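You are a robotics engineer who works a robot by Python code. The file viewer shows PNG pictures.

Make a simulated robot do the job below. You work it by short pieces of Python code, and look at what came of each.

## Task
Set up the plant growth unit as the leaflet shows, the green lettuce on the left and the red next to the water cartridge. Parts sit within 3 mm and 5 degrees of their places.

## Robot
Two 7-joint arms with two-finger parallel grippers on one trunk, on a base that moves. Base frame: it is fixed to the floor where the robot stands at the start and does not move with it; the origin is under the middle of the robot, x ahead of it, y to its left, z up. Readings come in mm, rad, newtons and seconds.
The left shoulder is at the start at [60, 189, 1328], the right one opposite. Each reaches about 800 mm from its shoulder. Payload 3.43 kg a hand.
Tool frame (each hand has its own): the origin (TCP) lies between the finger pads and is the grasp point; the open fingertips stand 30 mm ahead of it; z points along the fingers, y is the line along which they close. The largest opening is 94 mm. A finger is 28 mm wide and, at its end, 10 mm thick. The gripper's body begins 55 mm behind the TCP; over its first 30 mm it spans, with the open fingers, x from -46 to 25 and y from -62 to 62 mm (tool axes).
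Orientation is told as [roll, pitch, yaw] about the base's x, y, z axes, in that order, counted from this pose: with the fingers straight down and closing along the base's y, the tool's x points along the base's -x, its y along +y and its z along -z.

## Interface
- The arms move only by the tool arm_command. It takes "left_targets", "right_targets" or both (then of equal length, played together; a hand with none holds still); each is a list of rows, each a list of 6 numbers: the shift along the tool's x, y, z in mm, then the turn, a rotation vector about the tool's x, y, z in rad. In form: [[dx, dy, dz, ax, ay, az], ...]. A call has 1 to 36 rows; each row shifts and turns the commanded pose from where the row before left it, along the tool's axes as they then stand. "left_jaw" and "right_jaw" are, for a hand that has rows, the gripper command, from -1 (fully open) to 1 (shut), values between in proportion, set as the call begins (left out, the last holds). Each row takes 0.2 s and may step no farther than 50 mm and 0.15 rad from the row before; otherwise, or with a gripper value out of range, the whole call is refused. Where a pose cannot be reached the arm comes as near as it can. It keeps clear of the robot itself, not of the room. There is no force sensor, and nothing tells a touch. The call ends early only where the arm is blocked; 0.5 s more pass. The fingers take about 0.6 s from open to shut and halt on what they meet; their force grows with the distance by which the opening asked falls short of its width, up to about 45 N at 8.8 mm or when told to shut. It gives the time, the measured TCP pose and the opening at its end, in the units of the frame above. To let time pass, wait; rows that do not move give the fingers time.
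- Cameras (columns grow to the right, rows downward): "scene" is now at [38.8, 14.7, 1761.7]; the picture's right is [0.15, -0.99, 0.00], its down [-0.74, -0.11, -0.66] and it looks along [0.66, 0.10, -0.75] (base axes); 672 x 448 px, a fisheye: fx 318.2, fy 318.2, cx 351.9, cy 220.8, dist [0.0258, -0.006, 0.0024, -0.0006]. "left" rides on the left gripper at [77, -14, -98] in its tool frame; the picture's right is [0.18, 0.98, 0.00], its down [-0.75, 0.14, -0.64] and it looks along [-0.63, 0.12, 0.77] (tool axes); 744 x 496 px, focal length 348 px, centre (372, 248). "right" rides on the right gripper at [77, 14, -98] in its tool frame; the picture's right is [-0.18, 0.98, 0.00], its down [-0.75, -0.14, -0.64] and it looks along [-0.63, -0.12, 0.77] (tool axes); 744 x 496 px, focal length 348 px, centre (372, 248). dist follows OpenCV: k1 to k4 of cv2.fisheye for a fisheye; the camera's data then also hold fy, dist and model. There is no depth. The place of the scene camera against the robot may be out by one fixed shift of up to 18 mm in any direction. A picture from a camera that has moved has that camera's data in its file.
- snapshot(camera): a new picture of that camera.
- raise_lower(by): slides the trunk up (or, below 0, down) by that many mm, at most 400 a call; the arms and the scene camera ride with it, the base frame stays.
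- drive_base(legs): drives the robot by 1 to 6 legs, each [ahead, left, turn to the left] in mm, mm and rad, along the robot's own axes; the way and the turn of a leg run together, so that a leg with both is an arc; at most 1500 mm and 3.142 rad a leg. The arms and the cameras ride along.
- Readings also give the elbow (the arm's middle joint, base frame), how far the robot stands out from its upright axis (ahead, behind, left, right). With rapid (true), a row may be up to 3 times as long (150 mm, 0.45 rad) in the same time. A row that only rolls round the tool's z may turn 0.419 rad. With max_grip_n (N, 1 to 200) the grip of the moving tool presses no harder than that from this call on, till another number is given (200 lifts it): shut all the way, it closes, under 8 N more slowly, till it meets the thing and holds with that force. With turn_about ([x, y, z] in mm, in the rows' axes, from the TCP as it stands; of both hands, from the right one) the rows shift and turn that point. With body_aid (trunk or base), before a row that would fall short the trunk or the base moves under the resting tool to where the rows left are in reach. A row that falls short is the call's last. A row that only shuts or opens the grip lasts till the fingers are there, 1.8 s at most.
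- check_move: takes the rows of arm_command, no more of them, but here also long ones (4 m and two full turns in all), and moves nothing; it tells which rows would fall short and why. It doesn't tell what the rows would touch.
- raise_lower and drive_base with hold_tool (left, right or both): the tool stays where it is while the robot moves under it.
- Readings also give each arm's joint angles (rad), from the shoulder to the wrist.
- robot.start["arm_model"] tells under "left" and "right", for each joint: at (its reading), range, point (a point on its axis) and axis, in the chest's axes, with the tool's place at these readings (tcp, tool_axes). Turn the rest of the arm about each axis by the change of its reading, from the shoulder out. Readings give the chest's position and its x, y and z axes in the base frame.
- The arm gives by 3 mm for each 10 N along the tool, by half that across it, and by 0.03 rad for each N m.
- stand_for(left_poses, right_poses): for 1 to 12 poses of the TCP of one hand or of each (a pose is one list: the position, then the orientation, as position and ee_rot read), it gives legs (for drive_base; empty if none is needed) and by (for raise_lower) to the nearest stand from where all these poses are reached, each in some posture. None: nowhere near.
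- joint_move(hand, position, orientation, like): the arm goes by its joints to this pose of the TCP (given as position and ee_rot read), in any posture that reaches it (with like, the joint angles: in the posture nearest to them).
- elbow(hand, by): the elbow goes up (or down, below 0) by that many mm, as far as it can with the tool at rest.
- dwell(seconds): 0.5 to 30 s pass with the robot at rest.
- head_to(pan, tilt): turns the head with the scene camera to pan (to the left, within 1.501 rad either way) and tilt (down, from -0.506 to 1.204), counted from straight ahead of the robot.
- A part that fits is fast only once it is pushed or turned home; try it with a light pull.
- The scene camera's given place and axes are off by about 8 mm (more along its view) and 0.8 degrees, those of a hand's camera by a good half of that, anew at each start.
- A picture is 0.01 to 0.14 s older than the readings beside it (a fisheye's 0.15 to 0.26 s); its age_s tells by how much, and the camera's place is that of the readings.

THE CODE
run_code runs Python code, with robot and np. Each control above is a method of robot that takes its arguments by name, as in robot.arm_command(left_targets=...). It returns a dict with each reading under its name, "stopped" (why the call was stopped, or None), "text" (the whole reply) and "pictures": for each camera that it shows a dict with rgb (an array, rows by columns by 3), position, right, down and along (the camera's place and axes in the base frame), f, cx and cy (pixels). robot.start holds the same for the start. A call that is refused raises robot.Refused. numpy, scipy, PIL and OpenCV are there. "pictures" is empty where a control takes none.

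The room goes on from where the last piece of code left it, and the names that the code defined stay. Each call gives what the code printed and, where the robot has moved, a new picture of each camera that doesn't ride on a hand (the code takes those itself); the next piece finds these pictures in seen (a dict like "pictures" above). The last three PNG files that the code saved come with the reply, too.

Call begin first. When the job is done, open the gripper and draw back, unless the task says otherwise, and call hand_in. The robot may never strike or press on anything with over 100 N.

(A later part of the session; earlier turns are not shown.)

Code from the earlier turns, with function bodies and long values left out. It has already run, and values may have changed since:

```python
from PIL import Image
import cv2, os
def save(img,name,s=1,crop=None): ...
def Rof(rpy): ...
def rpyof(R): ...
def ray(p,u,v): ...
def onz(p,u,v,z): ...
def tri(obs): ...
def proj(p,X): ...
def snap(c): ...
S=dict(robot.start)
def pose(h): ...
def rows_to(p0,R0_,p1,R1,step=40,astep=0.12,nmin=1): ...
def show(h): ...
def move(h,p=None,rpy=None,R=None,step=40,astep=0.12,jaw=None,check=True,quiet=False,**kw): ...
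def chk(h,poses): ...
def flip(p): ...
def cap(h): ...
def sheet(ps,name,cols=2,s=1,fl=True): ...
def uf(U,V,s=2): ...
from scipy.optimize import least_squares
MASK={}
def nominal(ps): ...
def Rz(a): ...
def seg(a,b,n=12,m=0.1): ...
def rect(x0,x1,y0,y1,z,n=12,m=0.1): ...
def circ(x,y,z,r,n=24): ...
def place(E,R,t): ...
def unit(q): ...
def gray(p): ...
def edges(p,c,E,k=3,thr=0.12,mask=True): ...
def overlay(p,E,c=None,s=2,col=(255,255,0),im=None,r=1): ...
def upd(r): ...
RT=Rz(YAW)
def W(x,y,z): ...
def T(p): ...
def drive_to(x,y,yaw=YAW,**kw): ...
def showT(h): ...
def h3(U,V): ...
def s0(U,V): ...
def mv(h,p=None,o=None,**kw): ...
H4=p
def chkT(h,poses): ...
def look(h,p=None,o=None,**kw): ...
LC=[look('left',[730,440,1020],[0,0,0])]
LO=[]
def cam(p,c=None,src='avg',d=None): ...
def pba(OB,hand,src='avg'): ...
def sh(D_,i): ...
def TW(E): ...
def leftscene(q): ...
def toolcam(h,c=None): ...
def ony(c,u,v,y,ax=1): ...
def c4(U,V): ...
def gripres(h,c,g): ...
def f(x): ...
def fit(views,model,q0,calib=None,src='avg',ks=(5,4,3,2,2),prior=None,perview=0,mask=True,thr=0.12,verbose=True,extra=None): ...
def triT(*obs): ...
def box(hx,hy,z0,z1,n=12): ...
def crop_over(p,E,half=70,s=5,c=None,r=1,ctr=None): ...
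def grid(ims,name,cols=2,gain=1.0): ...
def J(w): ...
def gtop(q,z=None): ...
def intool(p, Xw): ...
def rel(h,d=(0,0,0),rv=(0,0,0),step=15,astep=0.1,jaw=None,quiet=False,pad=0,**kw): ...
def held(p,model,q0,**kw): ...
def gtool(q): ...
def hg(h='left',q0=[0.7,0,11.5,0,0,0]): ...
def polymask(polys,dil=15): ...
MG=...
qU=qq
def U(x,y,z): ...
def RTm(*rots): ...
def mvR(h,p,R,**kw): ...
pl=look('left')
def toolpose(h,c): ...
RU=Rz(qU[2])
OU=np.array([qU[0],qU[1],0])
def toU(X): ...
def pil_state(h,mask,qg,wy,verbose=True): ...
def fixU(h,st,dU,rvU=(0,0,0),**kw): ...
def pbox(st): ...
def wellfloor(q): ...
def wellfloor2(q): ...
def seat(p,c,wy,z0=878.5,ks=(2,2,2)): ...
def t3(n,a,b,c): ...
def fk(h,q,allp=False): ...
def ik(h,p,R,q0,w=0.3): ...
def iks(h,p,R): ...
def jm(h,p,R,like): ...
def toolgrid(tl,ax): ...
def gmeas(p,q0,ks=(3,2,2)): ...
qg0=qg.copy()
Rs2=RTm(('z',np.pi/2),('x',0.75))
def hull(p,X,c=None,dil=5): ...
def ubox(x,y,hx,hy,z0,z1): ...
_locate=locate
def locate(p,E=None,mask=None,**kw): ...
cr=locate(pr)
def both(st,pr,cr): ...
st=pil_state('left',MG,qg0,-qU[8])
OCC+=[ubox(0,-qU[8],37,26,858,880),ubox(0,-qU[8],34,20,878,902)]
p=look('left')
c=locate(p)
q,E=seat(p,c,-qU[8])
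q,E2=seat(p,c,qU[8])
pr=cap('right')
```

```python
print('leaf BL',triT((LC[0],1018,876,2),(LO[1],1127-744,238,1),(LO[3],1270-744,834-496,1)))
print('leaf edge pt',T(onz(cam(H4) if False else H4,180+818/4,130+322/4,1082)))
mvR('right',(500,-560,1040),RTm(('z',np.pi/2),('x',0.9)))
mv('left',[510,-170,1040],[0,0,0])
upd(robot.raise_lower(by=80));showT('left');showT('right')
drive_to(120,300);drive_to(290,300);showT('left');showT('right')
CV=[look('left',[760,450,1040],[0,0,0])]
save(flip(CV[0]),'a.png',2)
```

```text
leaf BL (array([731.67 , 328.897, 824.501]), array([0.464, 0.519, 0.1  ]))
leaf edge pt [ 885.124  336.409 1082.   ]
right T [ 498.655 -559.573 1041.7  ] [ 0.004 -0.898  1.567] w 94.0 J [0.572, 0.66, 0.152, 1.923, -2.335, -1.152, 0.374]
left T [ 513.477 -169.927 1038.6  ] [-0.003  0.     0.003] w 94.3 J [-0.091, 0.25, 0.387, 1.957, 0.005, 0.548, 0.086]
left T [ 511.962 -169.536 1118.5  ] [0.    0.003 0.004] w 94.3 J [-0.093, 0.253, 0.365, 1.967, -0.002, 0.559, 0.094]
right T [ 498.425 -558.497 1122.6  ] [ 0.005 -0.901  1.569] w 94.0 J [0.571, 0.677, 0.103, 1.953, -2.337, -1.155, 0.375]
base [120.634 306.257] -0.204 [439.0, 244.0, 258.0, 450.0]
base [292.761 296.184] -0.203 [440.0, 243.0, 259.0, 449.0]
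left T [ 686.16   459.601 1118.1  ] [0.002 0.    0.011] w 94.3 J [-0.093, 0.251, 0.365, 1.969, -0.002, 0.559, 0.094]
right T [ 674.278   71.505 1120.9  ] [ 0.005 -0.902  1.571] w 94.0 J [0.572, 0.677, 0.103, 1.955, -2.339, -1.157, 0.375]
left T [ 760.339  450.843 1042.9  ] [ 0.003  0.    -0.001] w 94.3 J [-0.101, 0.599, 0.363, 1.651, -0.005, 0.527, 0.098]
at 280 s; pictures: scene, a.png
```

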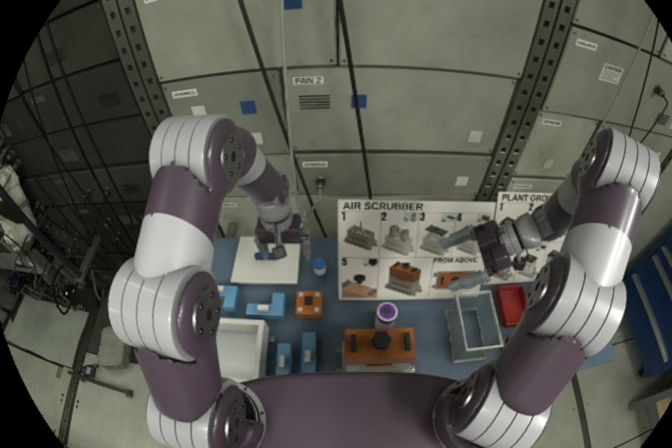

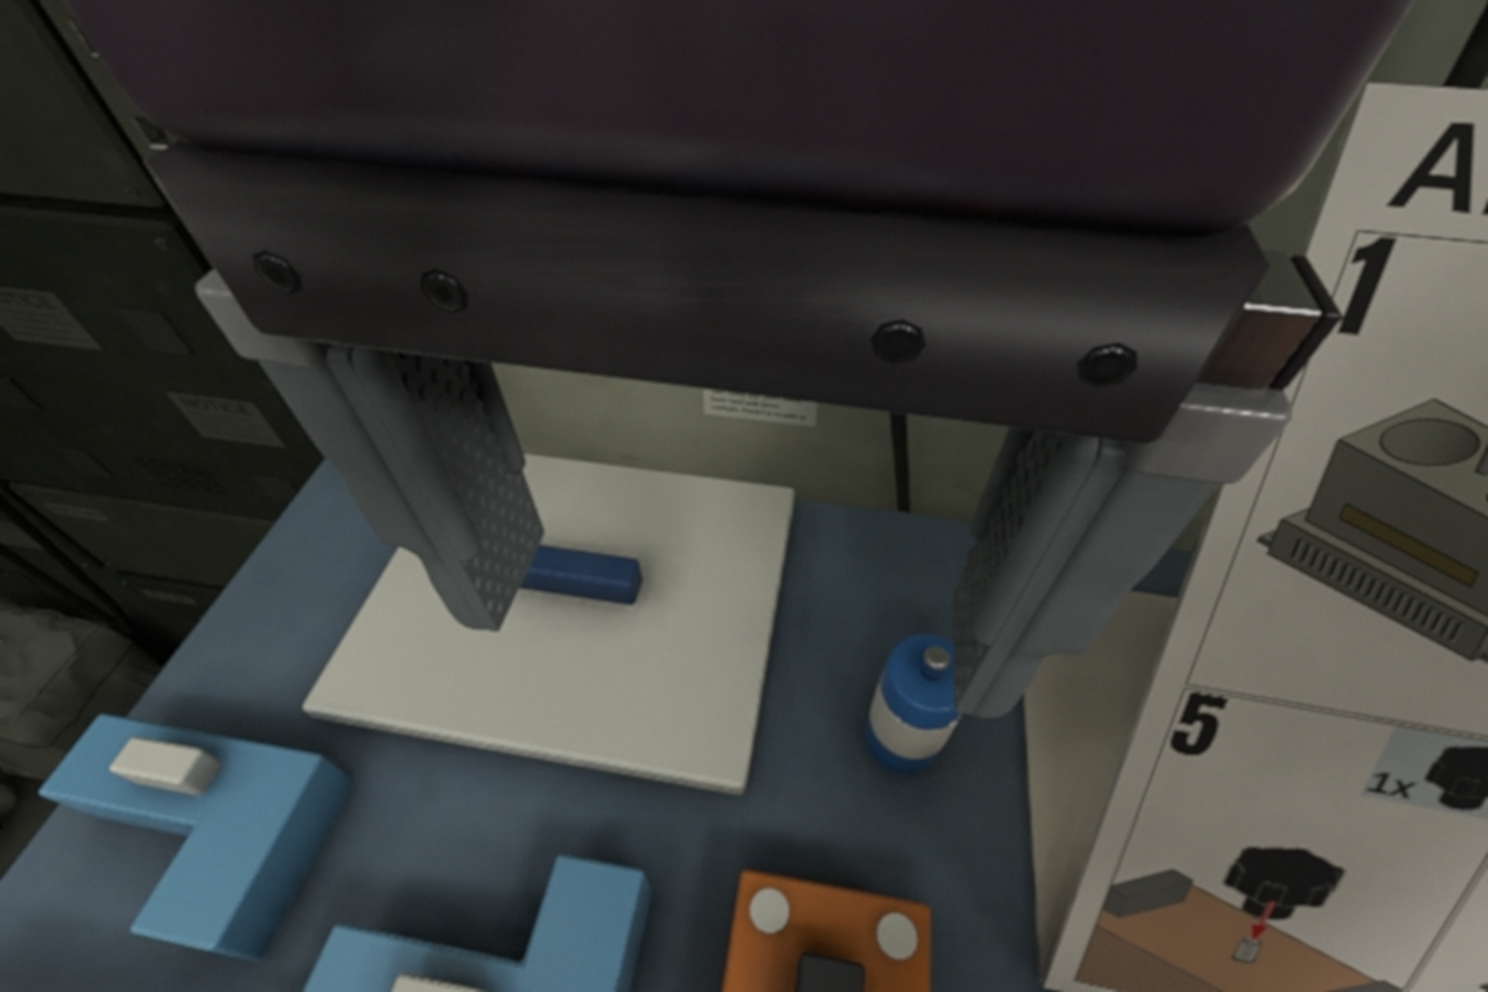

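```python
Rc_=RTm(('z',-np.pi/2),('x',-0.26));print(RT.T@Rc_)
chk('left',[(W(790,480,1020),RTm(('z',-np.pi/2))),(W(818,450,960),Rc_),(W(818.6,403,955),Rc_),(W(818.6,384.5,885),Rc_)])
CV.append(look('left',[790,470,1010],[0,0,-np.pi/2]))
mvR('left',(818,450,950),Rc_,step=20);CV.append(look('left'))
save(flip(CV[1]),'a.png',2);save(flip(CV[2]),'b.png',2)
```

```text
[[-0.     1.     0.   ]
 [ 0.966  0.    -0.257]
 [-0.257 -0.    -0.966]]
every row is in reach
left T [ 790.332  470.766 1007.6  ] [-0.001 -0.006 -1.577] w 94.3 J [-0.047, 0.754, 0.36, 1.492, 0.012, 0.534, -1.546]
left T [815.906 449.245 948.8  ] [ 0.    -0.261 -1.571] w 94.3 J [0.024, 0.974, 0.367, 1.272, 0.482, 0.59, -2.012]
at 285 s; pictures: scene, a.png, b.png
```

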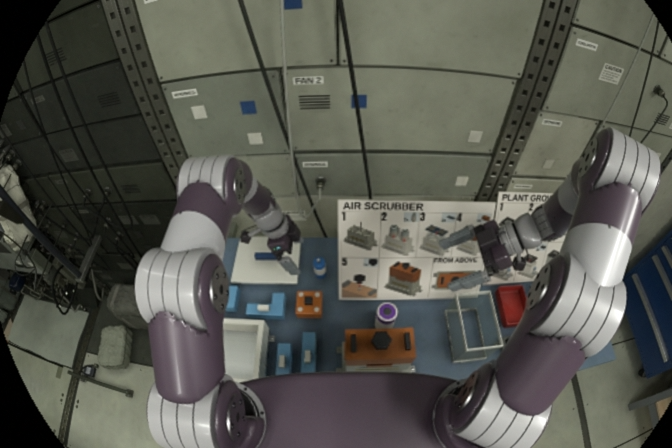

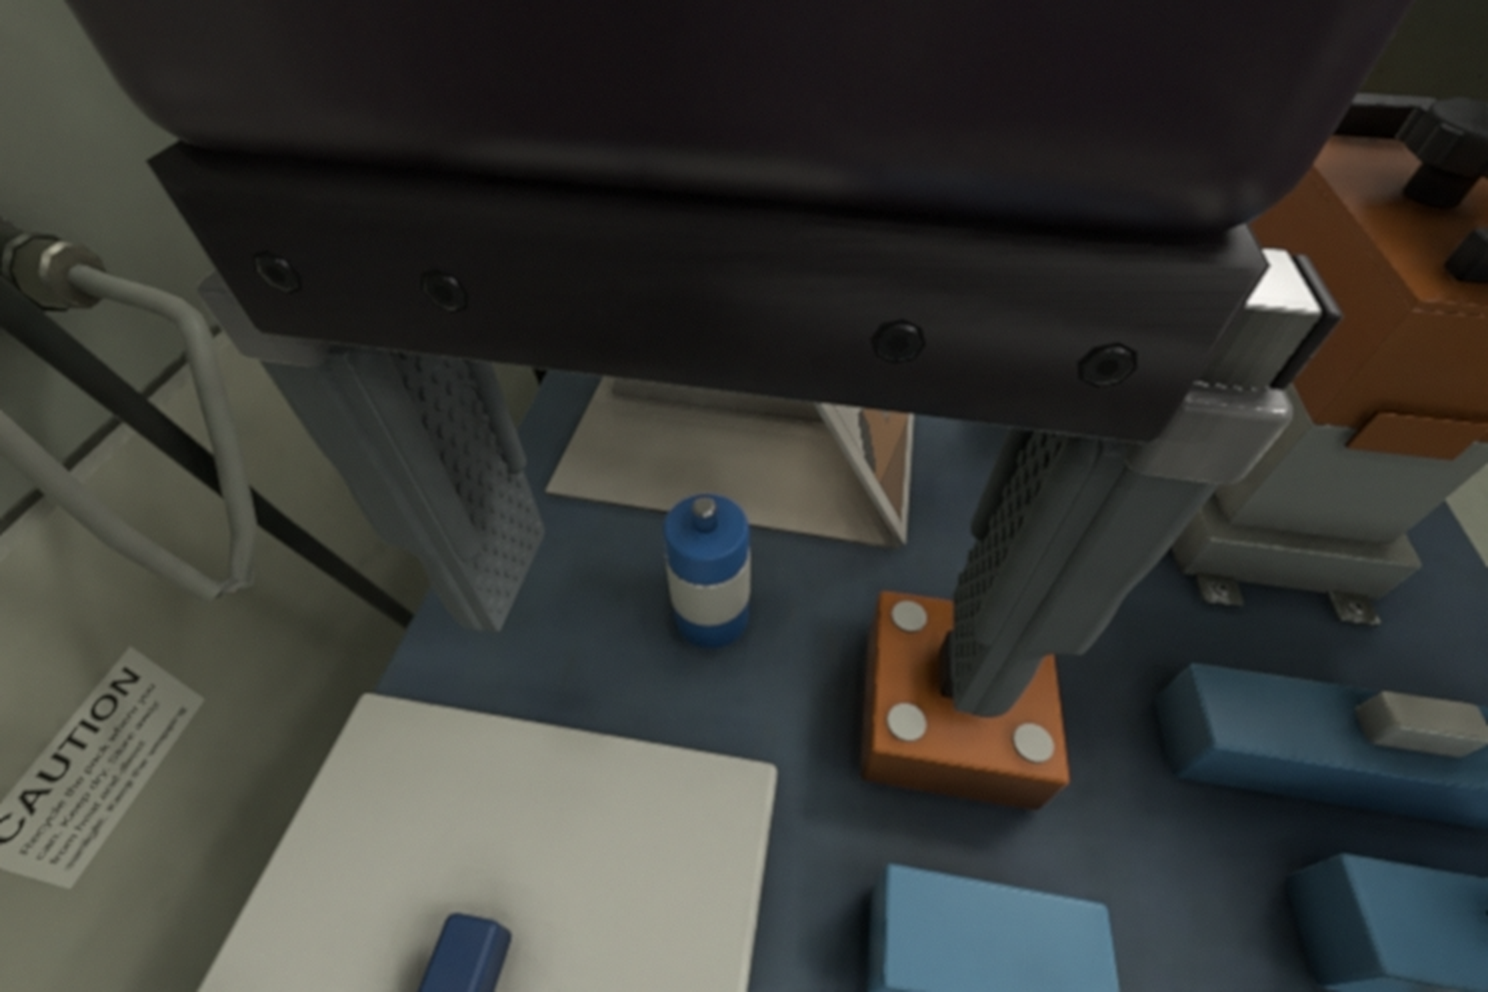

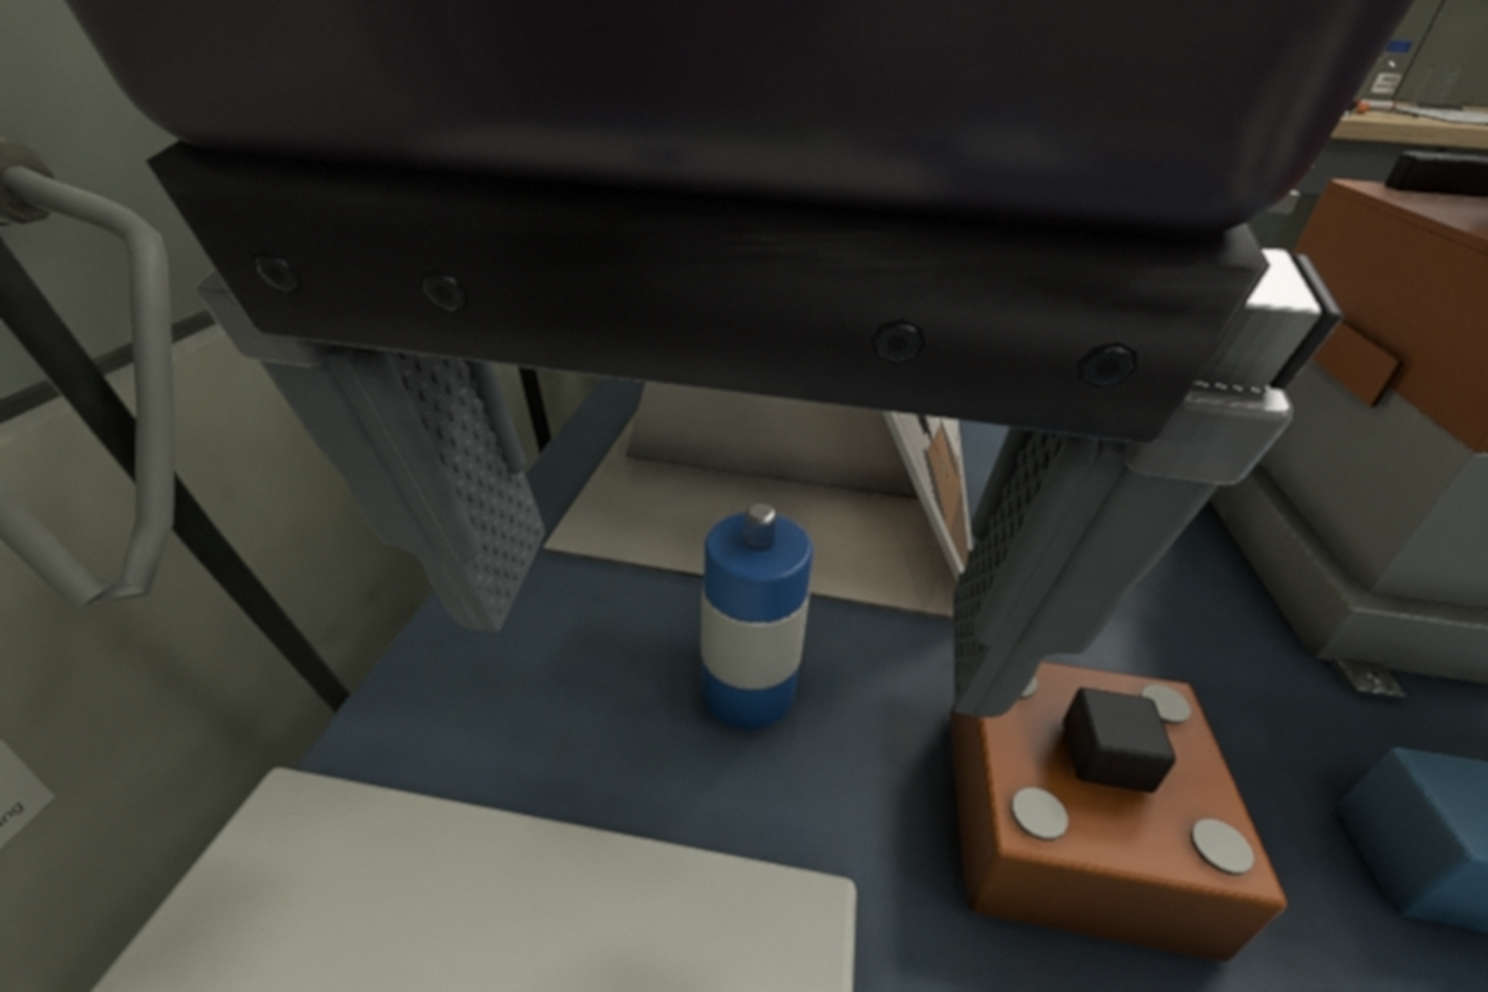

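```python
def cylE(o,a,dims,c,parts='sil,lab,top,bot,noz'):
    # o: centre of the flat end, a: axis toward the nozzle
    r,s1,s2,s3,s4,rn=dims;a=a/np.linalg.norm(a);v=c['position']-o;sv=v@a;w=v-sv*a;D=np.linalg.norm(w);e1=w/D;e2=np.cross(a,e1)
    def arc(s,rr,a0,a1,n):
        t=np.linspace(a0,a1,n)[:,None];return np.hstack([o+s*a+rr*(np.cos(t)*e1+np.sin(t)*e2),-np.sin(t)*e1+np.cos(t)*e2])
    def sil(sa,sb,rr,n):
        th=np.arccos(rr/D);return [seg(o+sa*a+rr*(np.cos(th)*e1+sg*np.sin(th)*e2),o+sb*a+rr*(np.cos(th)*e1+sg*np.sin(th)*e2),n) for sg in(-1,1)]
    E=[]
    if 'sil' in parts: E+=sil(0,s1,r,6)+sil(s1,s2,r+0.2,10)+sil(s2,s3,r,6)
    if 'lab' in parts: E+=[arc(s1,r+0.2,-1.1,1.1,14),arc(s2,r+0.2,-1.1,1.1,14)]
    if 'top' in parts: E+=[arc(s3-0.4,r-0.4,np.pi-1.2,np.pi+1.2,14) if sv>s3 else arc(s3-.4,r-.4,-1.2,1.2,14)]
    if 'bot' in parts: E+=[arc(0.4,r-0.4,-1.2,1.2,14) if sv>0 else arc(0.4,r-.4,np.pi-1.2,np.pi+1.2,14)]
    if 'noz' in parts: E+=sil(s3+2,s4,rn,4)+[arc(s4-.2,rn-.2,np.pi-1.2,np.pi+1.2,7) if sv>s4 else arc(s4-.2,rn-.2,-1.2,1.2,7)]
    return np.vstack(E)
def fitv(views,cams_,model,q0,prior,ks=(5,4,3,2,2),thr=0.1,verbose=True):
    q0=np.array(q0,float);x=q0.copy()
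    for k in ks:
        M=[edges(p,c,model(x,c),k,thr,p.get('mask',True)) for p,c in zip(views,cams_)]
        def res(x): return [((proj(c,model(x,c)[i,:3])-uv)*n).sum(1) if len(i) else np.zeros(0) for c,(i,uv,n) in zip(cams_,M)]
        def f(x):
            r=np.concatenate(res(x));return np.r_[np.sign(r)*np.sqrt(np.log1p((r/0.5)**2))*0.6,(x-q0)/np.array(prior)]
        o=least_squares(f,x,x_scale='jac',max_nfev=30);x=o.x
    rr=res(x)
    if verbose: print('n',[len(r) for r in rr],'med',np.array([np.median(abs(r)) if len(r) else 0 for r in rr]));print('q',x);print('sd',np.sqrt(np.diag(np.linalg.pinv(o.jac.T@o.jac))))
    return x
vs=[LC[0],LO[2],LO[4]]+CV;cs=[cam(p) for p in vs]
mod=lambda q,c: cylE(W(*q[:3]),np.array([0,0,1.]),q[3:],c)
qC=fitv(vs,cs,mod,[818.6,384.5,819,17,22,54,72,84,4.5],[5,5,3,3,8,8,8,8,2],ks=(6,5,4,3,2,2))
grid([crop_over(p,mod(qC,c),65,4,c) for p,c in zip(vs,cs)],'a.png',cols=3,gain=1.5)
```

```text
n [105, 66, 108, 88, 110, 101] med [0.26  1.031 1.009 0.501 0.406 0.606]
q [818.496 384.789 821.306  17.108  21.45   54.278  69.043  82.456   4.287]
sd [0.077 0.07  0.385 0.064 0.447 0.399 0.456 0.477 0.137]
at 285 s; pictures: a.png
```

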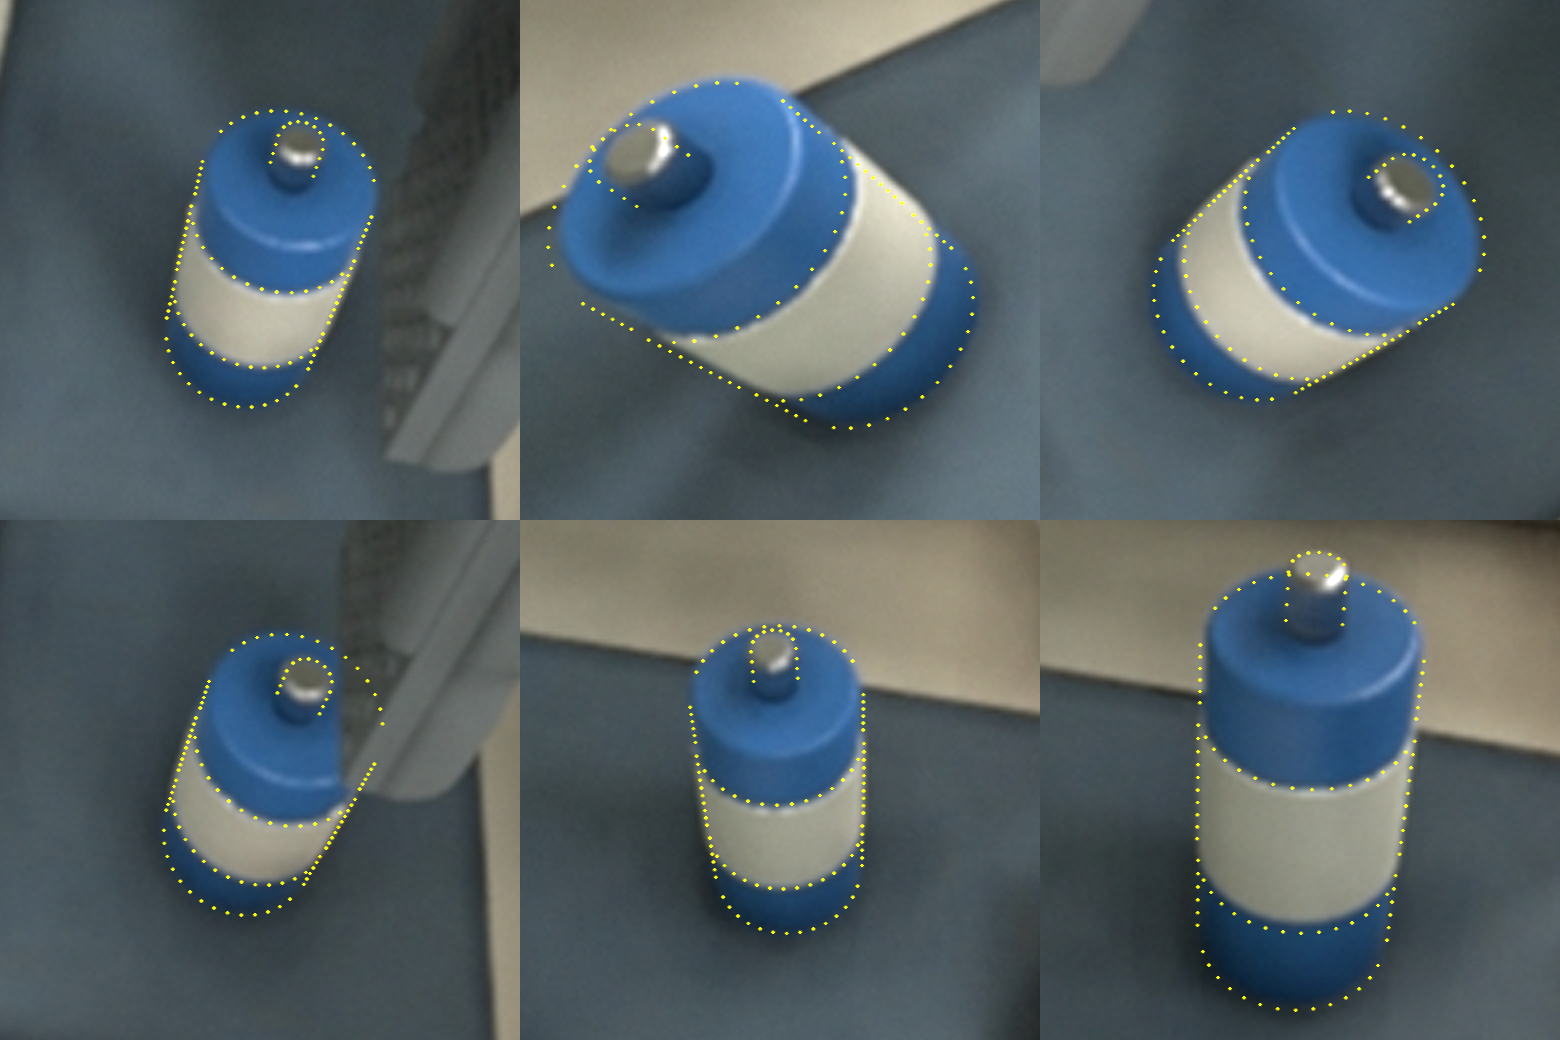

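```python
DIM=np.array([16.7,23.5,56.3,71,83.5,4.2])
zt=(RT.T@Rc_)[:,2];GP=np.array([818.5,384.8,887])
mvR('left',GP-zt*70,Rc_,step=12,jaw=J(54))
def axisof(q,a0):
    a0=np.array(a0,float);u=np.cross(a0,[0,1,0] if abs(a0[1])<0.9 else [1,0,0]);u/=np.linalg.norm(u);v=np.cross(a0,u)
    a=a0+q[0]*u+q[1]*v;return a/np.linalg.norm(a)
def cfit(views,cams_,o0,a0,parts='sil,lab,top,noz',ks=(6,4,3,2,2),sa=0.01,sp=5,verbose=True):
    mid=np.array(o0)+40*np.array(a0)
    def oa(q): a=axisof(q[3:],a0);return q[:3]-40*a,a
    q=fitv(views,cams_,lambda q,c:cylE(*oa(q),DIM,c,parts),np.r_[mid,0,0],[sp,sp,sp,sa,sa],ks,verbose=verbose)
    return oa(q)
p=look('left');p['mask']=False
o,a=cfit([p],[cam(p)],W(818.5,384.8,819),[0,0,1.],sa=0.001);X=intool(p,o+a*68);print('grasp pt in tool',X)
rel('left',(0.7*X[0],0.7*X[1],X[2]-35),step=7)
p=look('left');p['mask']=False
o,a=cfit([p],[cam(p)],W(818.5,384.8,819),[0,0,1.],sa=0.001);X=intool(p,o+a*68);print('grasp pt in tool',X)
Image.fromarray(overlay(p,cylE(o,a,DIM,cam(p)))).save('a.png')
```

```text
left T [817.564 403.784 954.2  ] [-0.003 -0.256 -1.567] w 54.1 J [-0.079, 0.97, 0.356, 1.267, 0.48, 0.583, -1.904]
n [95] med [0.503]
q [880.232 204.183 860.342   0.     -0.   ]
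sd [0.095 0.428 0.545 0.001 0.001]
grasp pt in tool [-1.992  0.499 68.154]
left T [821.23  392.399 921.   ] [-0.004 -0.256 -1.567] w 54.1 J [-0.103, 1.068, 0.354, 1.19, 0.496, 0.562, -1.899]
n [87] med [0.659]
q [880.972 203.904 858.883  -0.     -0.   ]
sd [0.088 0.308 0.362 0.001 0.001]
grasp pt in tool [ 0.719 -2.284 35.637]
at 289 s; pictures: scene, a.png
```

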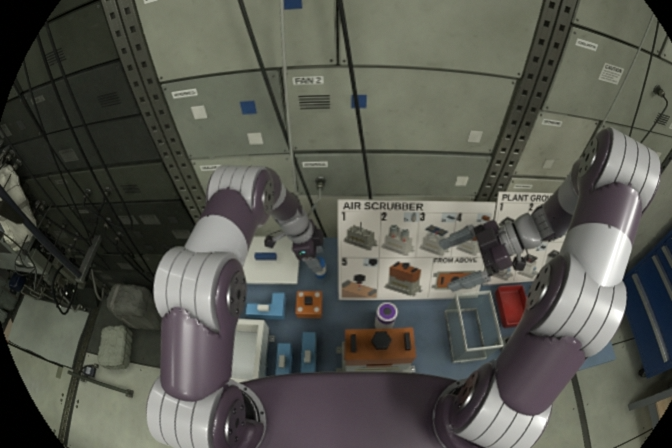

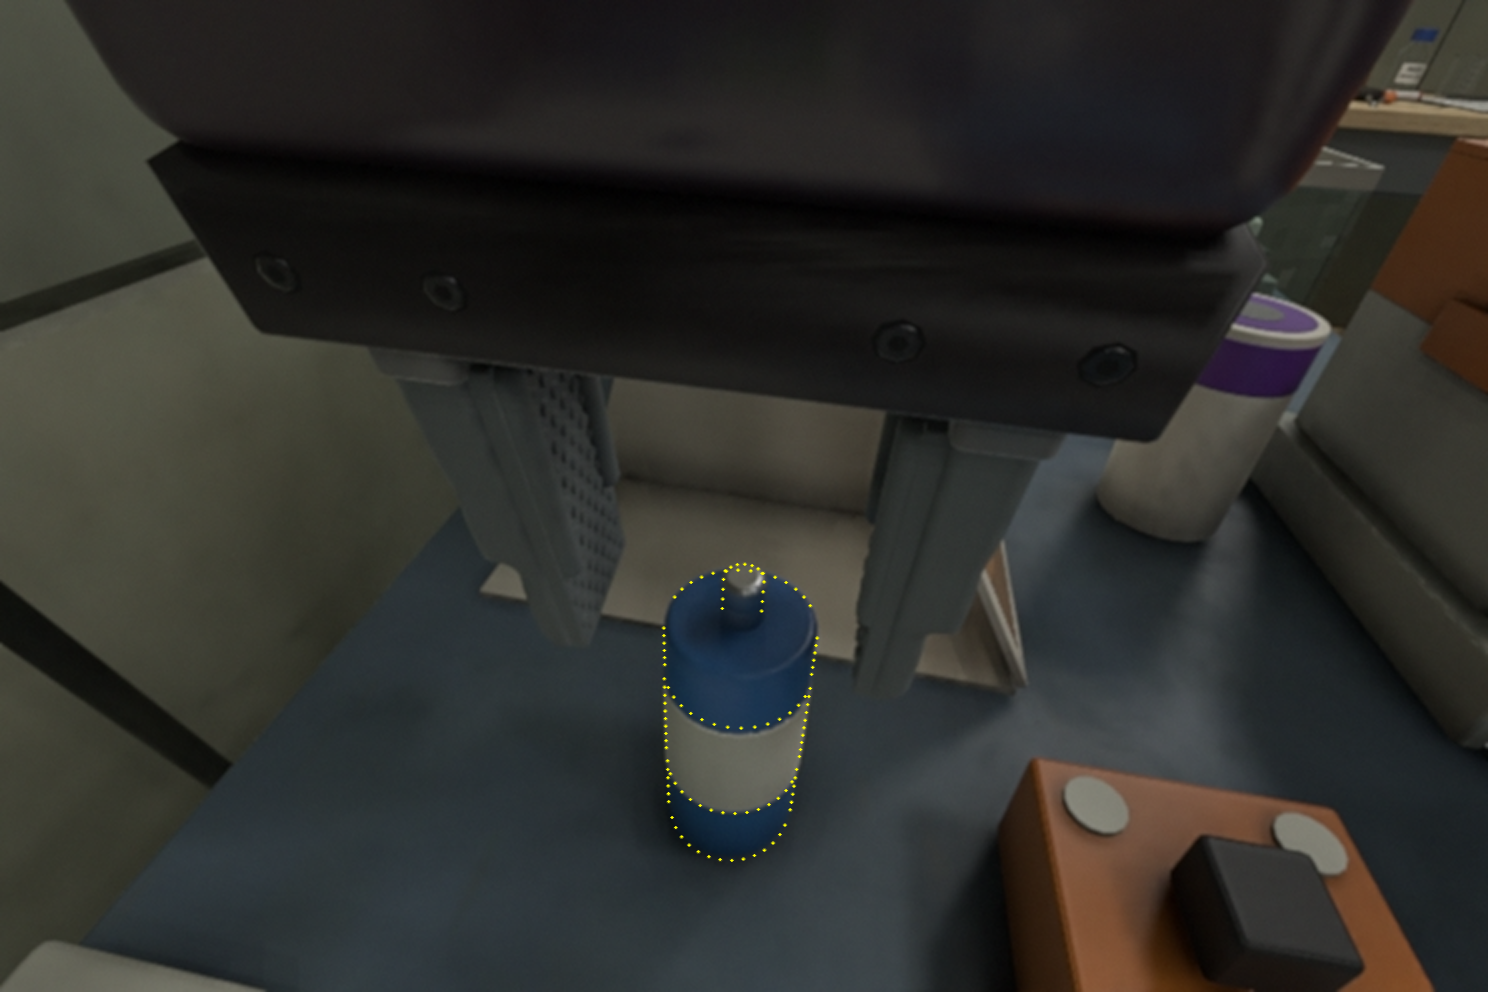

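```python
rel('left',(X[0]+2,0.6*X[1],X[2]),step=5)
p=look('left');p['mask']=False
o,a=cfit([p],[cam(p)],W(818.5,384.8,819),[0,0,1.],sa=0.001);X=intool(p,o+a*68);print('grasp pt in tool',X)
if abs(X[1])>1.0:
    rel('left',(0,0.6*X[1],0));p=look('left');p['mask']=False
    o,a=cfit([p],[cam(p)],W(818.5,384.8,819),[0,0,1.],sa=0.001);X=intool(p,o+a*68);print('grasp pt in tool',X)
oL=intool(p,o);aL=intool(p,o+a)-oL
rel('left',jaw=1,max_grip_n=30,pad=8)
def hc(h,o,a,parts='lab,top,noz'):
    p=look(h);p['mask']=False;o,a=cfit([p],[toolcam(h)],o,a,parts,ks=(4,3,2),sa=0.03,verbose=False);print('held o',o,'a',a,'w',S[h+'_gripper_width']);return p,o,a
p,o1,a1=hc('left',oL,aL)
up=pose('left')[1].T@np.array([0,0,1.])
rel('left',up*6,step=2);p,o1,a1=hc('left',oL,aL)
Image.fromarray(overlay(p,cylE(o1,a1,DIM,toolcam('left')),toolcam('left'))).save('a.png')
```

```text
left T [818.408 386.477 888.1  ] [-0.004 -0.256 -1.567] w 54.1 J [-0.115, 1.166, 0.36, 1.117, 0.522, 0.534, -1.915]
n [84] med [0.591]
q [879.905 204.212 859.913  -0.     -0.   ]
sd [0.079 0.246 0.227 0.001 0.001]
grasp pt in tool [-2.568 -0.273  0.703]
left T [818.212 386.435 886.9  ] [-0.003 -0.258 -1.568] w 34.1 J [-0.115, 1.162, 0.361, 1.119, 0.524, 0.532, -1.92]
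held o [14.189  0.415 66.089] a [-0.236 -0.006 -0.972] w 34.1
left T [818.45  386.281 893.4  ] [-0.003 -0.258 -1.568] w 34.1 J [-0.115, 1.145, 0.363, 1.131, 0.52, 0.536, -1.916]
held o [13.502  0.291 63.964] a [-0.187 -0.013 -0.982] w 34.1
at 296 s; pictures: scene, a.png
```

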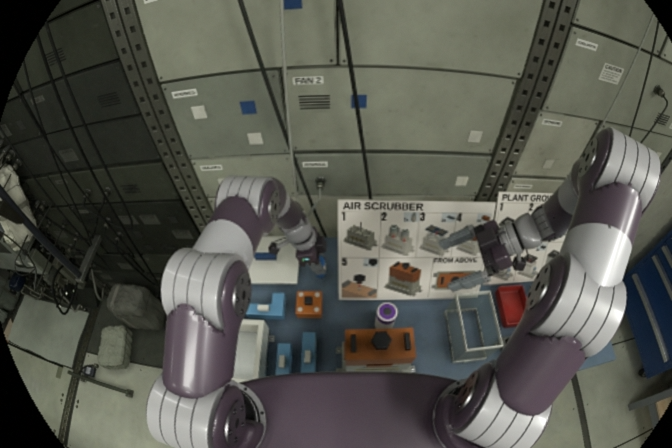

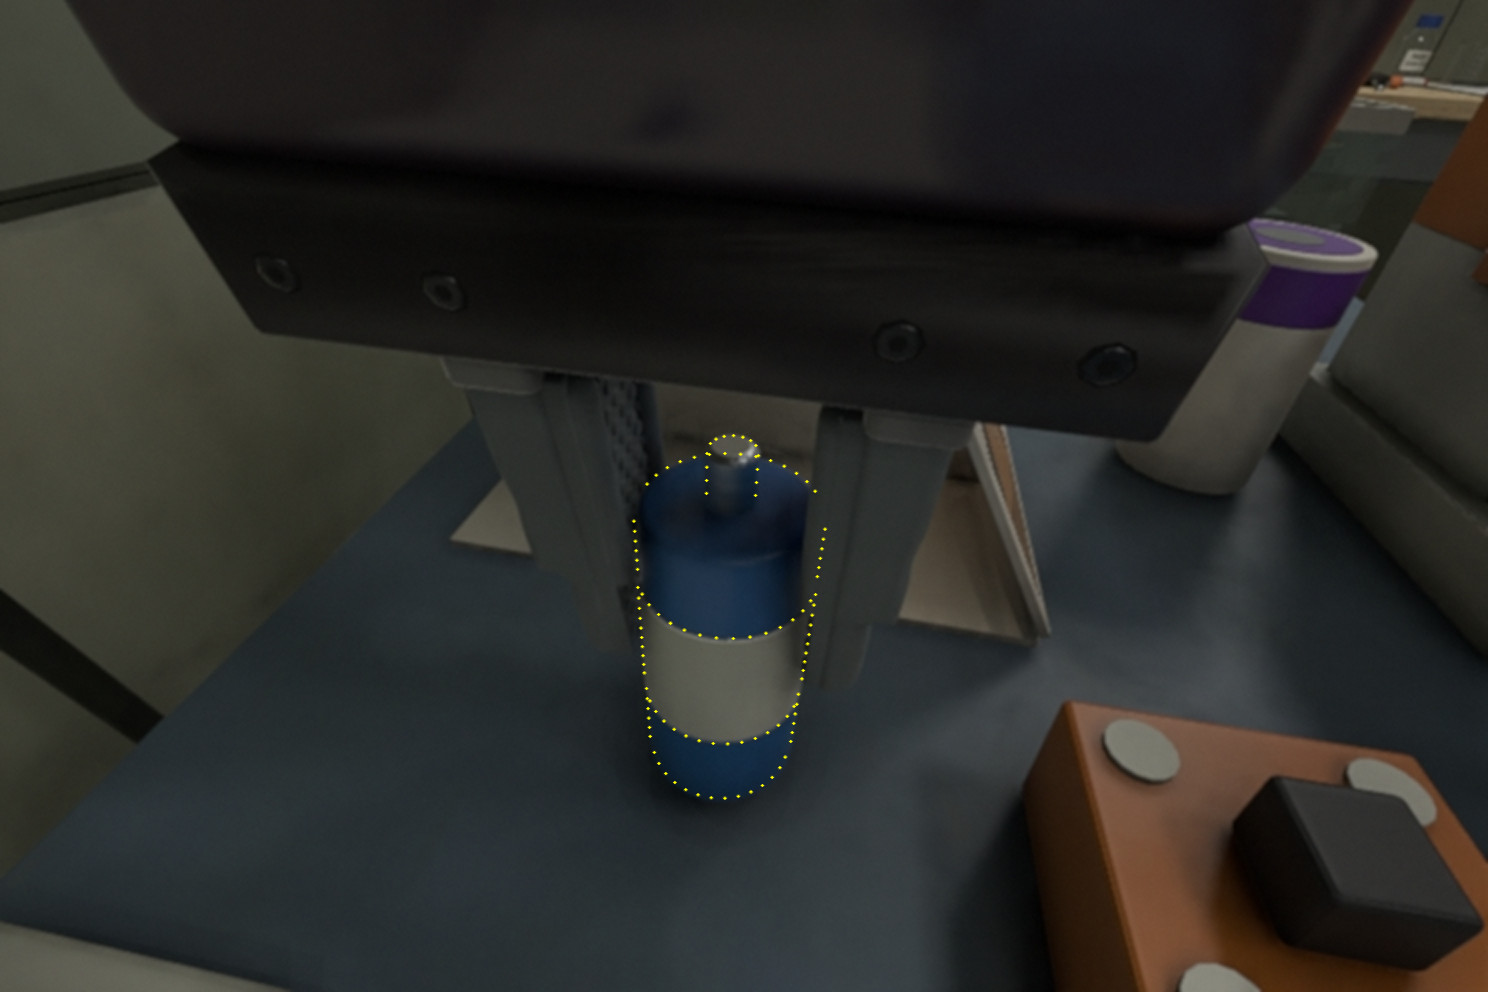

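```python
pc0=p
def shift(p0,p1,box_):
    x0,y0,x1,y1=box_;a=flip(p0).astype(np.float32)[y0:y1,x0:x1];b=flip(p1).astype(np.float32)[y0-12:y1+12,x0-12:x1+12]
    r=cv2.matchTemplate(b,a,cv2.TM_CCOEFF_NORMED);_,m,_,l=cv2.minMaxLoc(r);return l[0]-12,l[1]-12,round(m,2)
for d in (15,30,60):
    rel('left',(0,0,-d),step=5);p=look('left');s_=shift(pc0,p,(335,290,390,385));print(s_)
    if abs(s_[1])>2 or abs(S['left_gripper_width']-34.1)>1: print('SLIP');break
save(flip(p),'a.png',1.5)
```

```text
left T [819.337 390.255 908.4  ] [-0.003 -0.258 -1.568] w 33.9 J [-0.105, 1.103, 0.365, 1.161, 0.51, 0.55, -1.913]
(0, 0, 0.99)
left T [817.159 398.993 937.1  ] [-0.003 -0.258 -1.568] w 33.9 J [-0.087, 1.012, 0.372, 1.223, 0.492, 0.569, -1.911]
(0, 0, 0.98)
left T [820.024 413.31  996.4  ] [-0.003 -0.258 -1.568] w 33.9 J [-0.054, 0.862, 0.358, 1.314, 0.44, 0.644, -1.878]
(0, 0, 0.96)
at 303 s; pictures: scene, a.png
```

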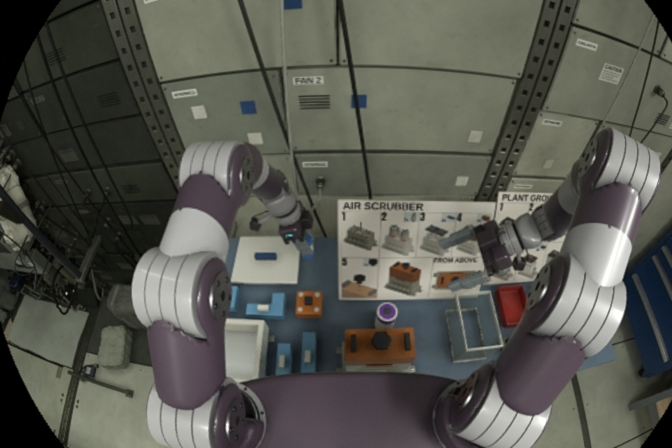

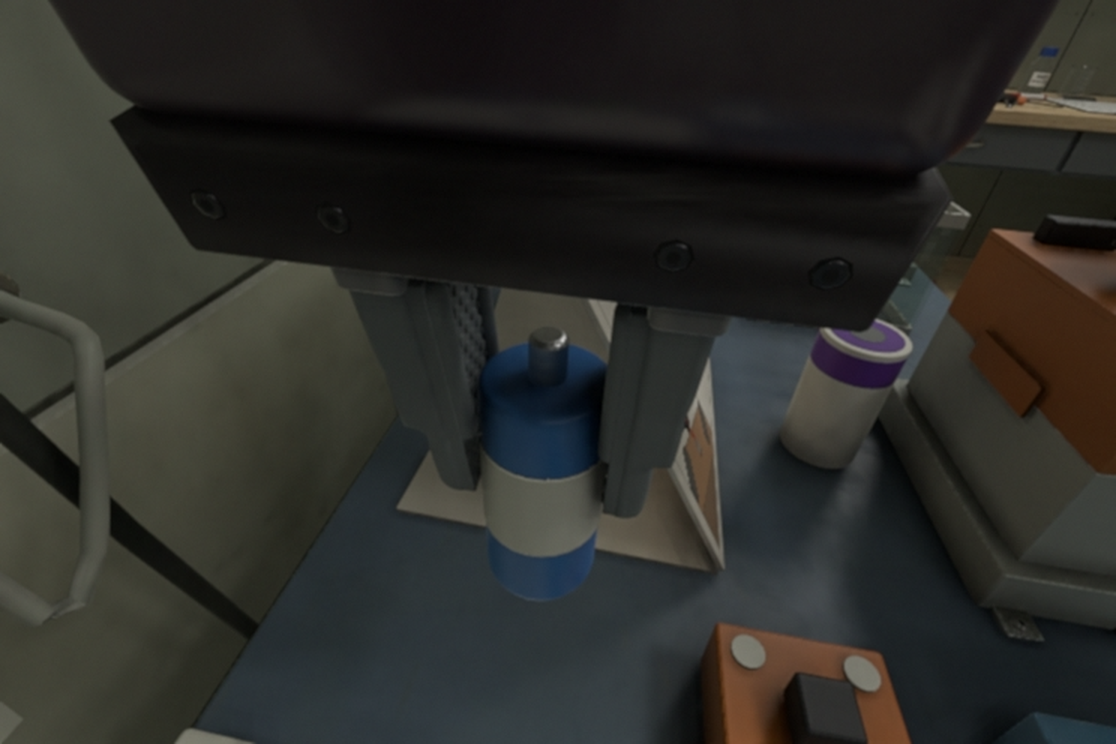

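```python
mvR('left',(790,450,1040),RTm(('z',-np.pi/2),('x',-0.13)),step=12)
mvR('left',(700,470,1120),RTm(('z',-np.pi/2)),step=15)
drive_to(120,300);drive_to(120,-330);showT('left');showT('right')
p=look('left');print(shift(pc0,p,(335,290,390,385)))
HP=np.array([570,-330,1050.])
for nm,RL_ in (('camdown',RTm(('z',-np.pi/2),('x',-np.radians(105)))),('camup',RTm(('z',np.pi/2),('x',-np.radians(75))))):
    print(nm,RT.T@RL_@(-aL));print(np.array(iks('left',W(*(HP+[0,65,0])),RL_)))
for nm,RR_ in (('cam to robot',RTm(('x',np.pi/2))),('cam away',RTm(('z',np.pi),('x',np.pi/2)))):
    print(nm,(RT.T@RR_).T);print(np.array(iks('right',W(*HP),RR_)))
print(oL,aL)
```

```text
left T [ 788.347  452.342 1039.3  ] [ 0.001 -0.134 -1.575] w 33.9 J [-0.028, 0.665, 0.379, 1.499, 0.239, 0.607, -1.751]
left T [ 699.934  469.301 1121.1  ] [-0.007  0.006 -1.572] w 33.9 J [-0.066, 0.257, 0.407, 1.876, -0.007, 0.607, -1.506]
base [116.513 303.534] -0.205 [454.0, 245.0, 270.0, 449.0]
base [ 123.969 -322.386] -0.197 [456.0, 244.0, 271.0, 448.0]
left T [ 527.839 -147.216 1120.6  ] [-0.005  0.003 -1.568] w 33.9 J [-0.065, 0.257, 0.407, 1.874, -0.007, 0.606, -1.508]
right T [ 501.701 -547.057 1120.7  ] [ 0.007 -0.899  1.574] w 94.0 J [0.571, 0.677, 0.103, 1.953, -2.337, -1.157, 0.375]
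(1, 0, 0.97)
camdown [ 0.004 -1.     0.005]
[[ 0.148  1.391  0.202  1.382 -1.683 -1.856  0.171]]
camup [-0.004 -1.    -0.005]
[[ 0.148  0.925  0.481  1.472 -1.792 -1.36  -2.875]]
cam to robot [[-1. -0.  0.]
 [ 0.  0.  1.]
 [ 0.  1. -0.]]
[[ 0.084  1.186  0.264  1.534 -1.644 -1.582  1.728]]
cam away [[ 1.  0. -0.]
 [-0. -0. -1.]
 [ 0.  1. -0.]]
[[ 0.084  1.147  0.343  1.481 -1.644 -1.582 -1.402]]
[14.68  -0.023 66.479] [-0.254 -0.004 -0.967]
at 313 s; pictures: scene
```

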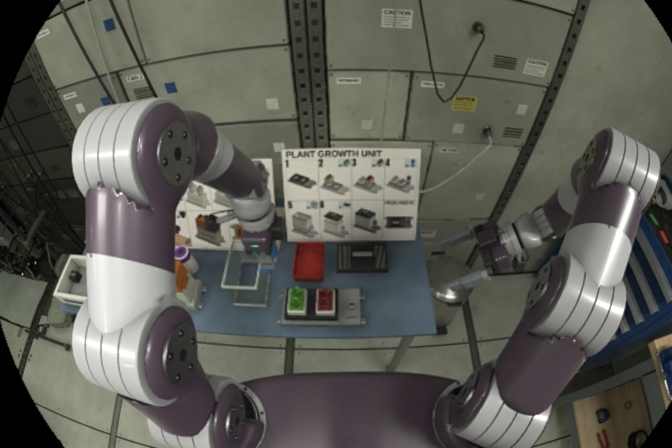

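```python
th=np.radians(7.5)
RLh=RTm(('z',-np.pi/2),('x',-np.radians(105)+th));RRh=RTm(('x',np.pi/2+th))
HP=np.array([560,-330,1070.])   # flat end of the cartridge
PL=HP-RT.T@RLh@oL;dR=(RT.T@RRh)[:,2];print(PL,dR,RT.T@RLh@aL)
P1_=np.array([500,-200,1150.])
q1=iks('left',W(*P1_),RLh);print(q1,iks('left',W(*PL),RLh),iks('right',W(*HP),RRh))
q0=np.array(S['left_joint angles'])
for t in np.linspace(0,1,9):
    a,b=fk('left',q0+(q1[0]-q0)*t);print(T(a),T(a+b@oL),T(a+b@[90,-14,-98]))
chk('right',[(W(*(HP-dR*170)),RRh),(W(*HP),RRh)])
```

```text
[ 560.023 -262.174 1075.877] [-0.     0.991  0.131] [-0.004  0.992  0.125]
[array([ 0.384,  0.914,  0.289,  1.851, -1.952, -1.736,  0.083])] [array([ 0.173,  1.201,  0.239,  1.551, -1.732, -1.728,  0.15 ])] [array([ 0.081,  1.191,  0.279,  1.552, -1.626, -1.708,  1.691])]
[ 528.073 -147.684 1116.611] [ 527.779 -132.674 1050.206] [ 514.125  -58.213 1215.105]
[ 582.376 -113.33  1099.053] [ 597.104  -93.573 1035.589] [ 542.314  -31.53  1197.052]
[ 628.416 -101.801 1089.532] [ 657.095  -84.789 1030.177] [ 569.895  -15.591 1173.458]
[ 658.579 -112.323 1084.004] [ 697.896 -105.406 1028.857] [ 593.62   -12.173 1144.426]
[ 666.643 -138.765 1081.586] [ 711.038 -147.805 1030.77 ] [ 608.121  -22.343 1111.95 ]
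[ 650.006 -171.296 1084.378] [ 692.339 -199.469 1039.11 ] [ 607.093  -44.641 1080.155]
[ 611.108 -198.651 1095.773] [ 644.015 -245.549 1058.993] [ 585.73   -73.762 1055.034]
[ 557.44  -210.565 1118.004] [ 575.126 -271.85  1094.202] [ 543.521 -100.685 1042.95 ]
[ 499.999 -200.    1150.   ] [ 499.976 -267.828 1144.122] [ 485.997 -114.585 1047.978]
every row is in reach
at 313 s; pictures: scene
```

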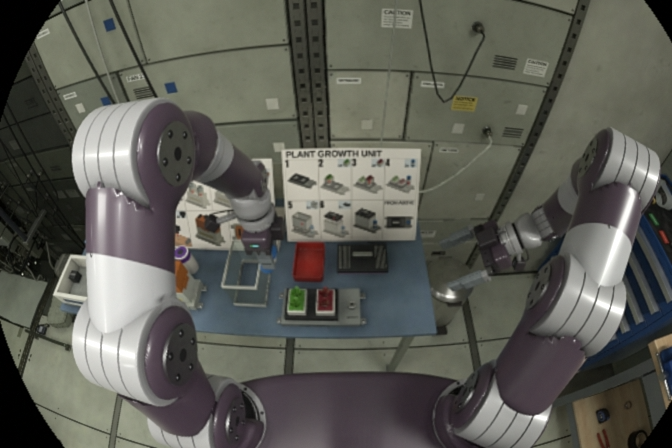

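```python
jm('left',P1_,RLh,q1[0]);p=look('left');print(shift(pc0,p,(335,290,390,385)))
mvR('right',HP-dR*170,RRh,step=30)
mvR('left',PL,RLh,step=15)
mvR('right',HP-dR*90,RRh,step=20,jaw=J(60))
pr=look('right');pl=look('left');print(shift(pc0,pl,(335,290,390,385)))
save(flip(pr),'a.png',2);save(flip(pl),'b.png',2)
```

```text
Traceback (most recent call last):
  File "code69", line 2, in <module>
    jm('left',P1_,RLh,q1[0]);p=look('left');print(shift(pc0,p,(335,290,390,385)))
    ~~^^^^^^^^^^^^^^^^^^^^^^
  File "code53", line 3, in jm
    r=upd(robot.joint_move(hand=h,position=[float(x) for x in W(*p)],orientation=[float(x) for x in rpyof(R)],like=[float(x) for x in like]));showT(h);return r
          ~~~~~~~~~~~~~~~~^^^^^^^^^^^^^^^^^^^^^^^^^^^^^^^^^^^^^^^^^^^^^^^^^^^^^^^^^^^^^^^^^^^^^^^^^^^^^^^^^^^^^^^^^^^^^^^^^^^^^^^^^^^^^^^^^^
Refused: it found no way there; nothing moved
at 313 s; pictures: scene
```

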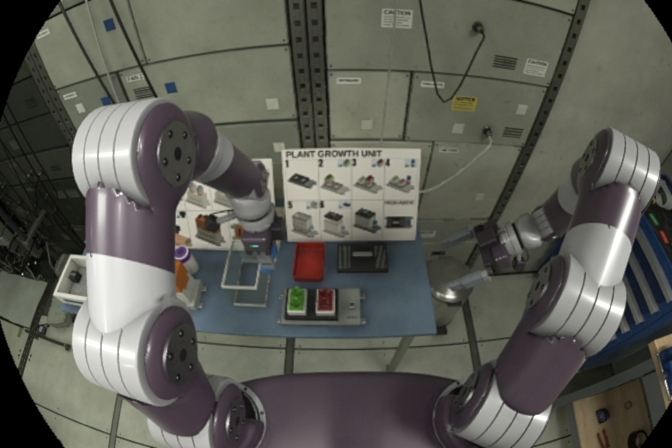

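```python
def plan(h,qs,pos=None,n=(10,20)):
    # orientation from joint interpolation, position straight between given points
    out=[];p0,Ra=pose(h);P=[p0]+[W(*x) for x in pos]
    for k in range(len(qs)-1):
        for t in np.linspace(0,1,n[k]+1)[1:]:
            q=qs[k]+(qs[k+1]-qs[k])*t;a,b=fk(h,q);out.append((P[k]+(P[k+1]-P[k])*t,b,q))
    return out
def rows_of(h,path):
    p0,Ra=pose(h);rows=[]
    for p,R,*_ in path:
        rows+=rows_to(p0,Ra,p,R,45,0.14);p0,Ra=p,R
    return rows
qa=np.array(S['left_joint angles']);qb=qa.copy();qb[4:]=0,-0.45,-1.5
qf=iks('left',W(*P1_),RLh)[0]
path=plan('left',[qa,qb,qf],[(640,-155,1130),P1_],(10,20))
q=qa
for i,(p_,R_,_) in enumerate(path):
    q,e=ik('left',p_,R_,q,w=1)
    if i%2: print(T(p_),T(p_+R_@oL),q,round(e,2))
rows=rows_of('left',path);print(len(rows));print(robot.check_move(left_targets=rows[:36])['text'])
```

```text
[ 550.562 -150.51  1121.28 ] [ 564.167 -136.404 1056.082] [-0.07   0.186  0.452  1.932 -0.008  0.364 -1.499] 0.0
[ 572.921 -151.633 1123.46 ] [ 599.865 -138.371 1062.362] [-0.068  0.139  0.515  1.977 -0.019  0.091 -1.486] 0.0
[ 595.281 -152.755 1125.64 ] [ 634.409 -140.24  1071.352] [-0.068  0.124  0.587  2.002  0.004 -0.202 -1.508] 0.0
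[ 617.64  -153.878 1127.82 ] [ 667.259 -141.977 1082.75 ] [-0.067  0.141  0.675  1.988  0.001 -0.505 -1.503] 0.0
[ 640. -155. 1130.] [ 697.948 -143.556 1096.148] [-0.067  0.197  0.767  1.931  0.001 -0.806 -1.5  ] 0.0
[ 626.  -159.5 1132. ] [ 686.578 -152.63  1101.701] [-0.035  0.176  0.822  1.969 -0.115 -0.95  -1.433] 0.0
[ 612. -164. 1134.] [ 674.147 -164.135 1106.203] [ 0.029  0.168  0.86   1.998 -0.291 -1.071 -1.346] 0.0
[ 598.  -168.5 1136. ] [ 660.122 -177.592 1109.672] [ 0.119  0.181  0.874  2.013 -0.515 -1.163 -1.243] 0.0
[ 584. -173. 1138.] [ 644.013 -192.409 1112.372] [ 0.22   0.216  0.86   2.011 -0.77  -1.226 -1.116] 0.0
[ 570.  -177.5 1140. ] [ 625.452 -207.9   1114.782] [ 0.311  0.273  0.822  1.99  -1.033 -1.274 -0.954] 0.0
[ 556. -182. 1142.] [ 604.276 -223.301 1117.531] [ 0.378  0.35   0.77   1.949 -1.283 -1.326 -0.757] 0.0
[ 542.  -186.5 1144. ] [ 580.588 -237.793 1121.305] [ 0.417  0.442  0.712  1.891 -1.505 -1.398 -0.536] 0.0
[ 528. -191. 1146.] [ 554.795 -250.549 1126.737] [ 0.428  0.544  0.657  1.821 -1.689 -1.496 -0.307] 0.0
[ 514.  -195.5 1148. ] [ 527.605 -260.784 1134.284] [ 0.416  0.653  0.607  1.745 -1.834 -1.617 -0.082] 0.0
[ 500. -200. 1150.] [ 499.977 -267.828 1144.122] [ 0.384  0.767  0.563  1.671 -1.944 -1.755  0.131] 0.0
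34
every row is in reach
at 313 s; pictures: scene
```

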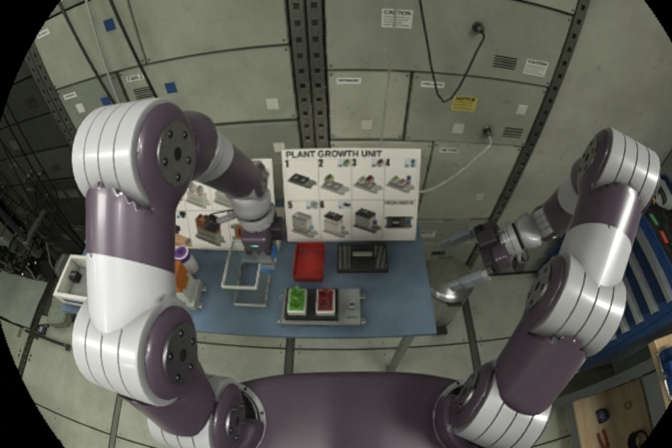

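```python
upd(robot.arm_command(left_targets=rows));showT('left');p=look('left');print(shift(pc0,p,(335,290,390,385)))
assert S['left_joint angles'][5]<-1.4
mvR('right',HP-dR*170,RRh,step=30)
mvR('left',PL,RLh,step=15)
mvR('right',HP-dR*90,RRh,step=20,jaw=J(60))
pr=look('right');pl=look('left');print(shift(pc0,pl,(335,290,390,385)))
save(flip(pr),'a.png',2);save(flip(pl),'b.png',2)
```

```text
left T [ 501.664 -199.763 1149.7  ] [ 3.136 -1.441  1.579] w 33.9 J [0.387, 0.773, 0.567, 1.665, -1.948, -1.752, 0.126]
(-1, 1, 0.91)
right T [ 560.241 -497.6   1047.3  ] [ 1.703 -0.003  0.003] w 94.0 J [0.485, 1.428, 0.065, 1.386, -2.005, -1.82, 1.806]
left T [ 557.281 -262.711 1076.5  ] [ 3.139 -1.441  1.574] w 33.9 J [0.176, 1.079, 0.503, 1.377, -1.73, -1.733, 0.18]
right T [ 559.543 -420.333 1057.9  ] [ 1.703 -0.003  0.002] w 59.7 J [0.309, 1.323, 0.129, 1.532, -1.852, -1.749, 1.717]
(-1, 1, 0.91)
at 330 s; pictures: scene, a.png, b.png
```

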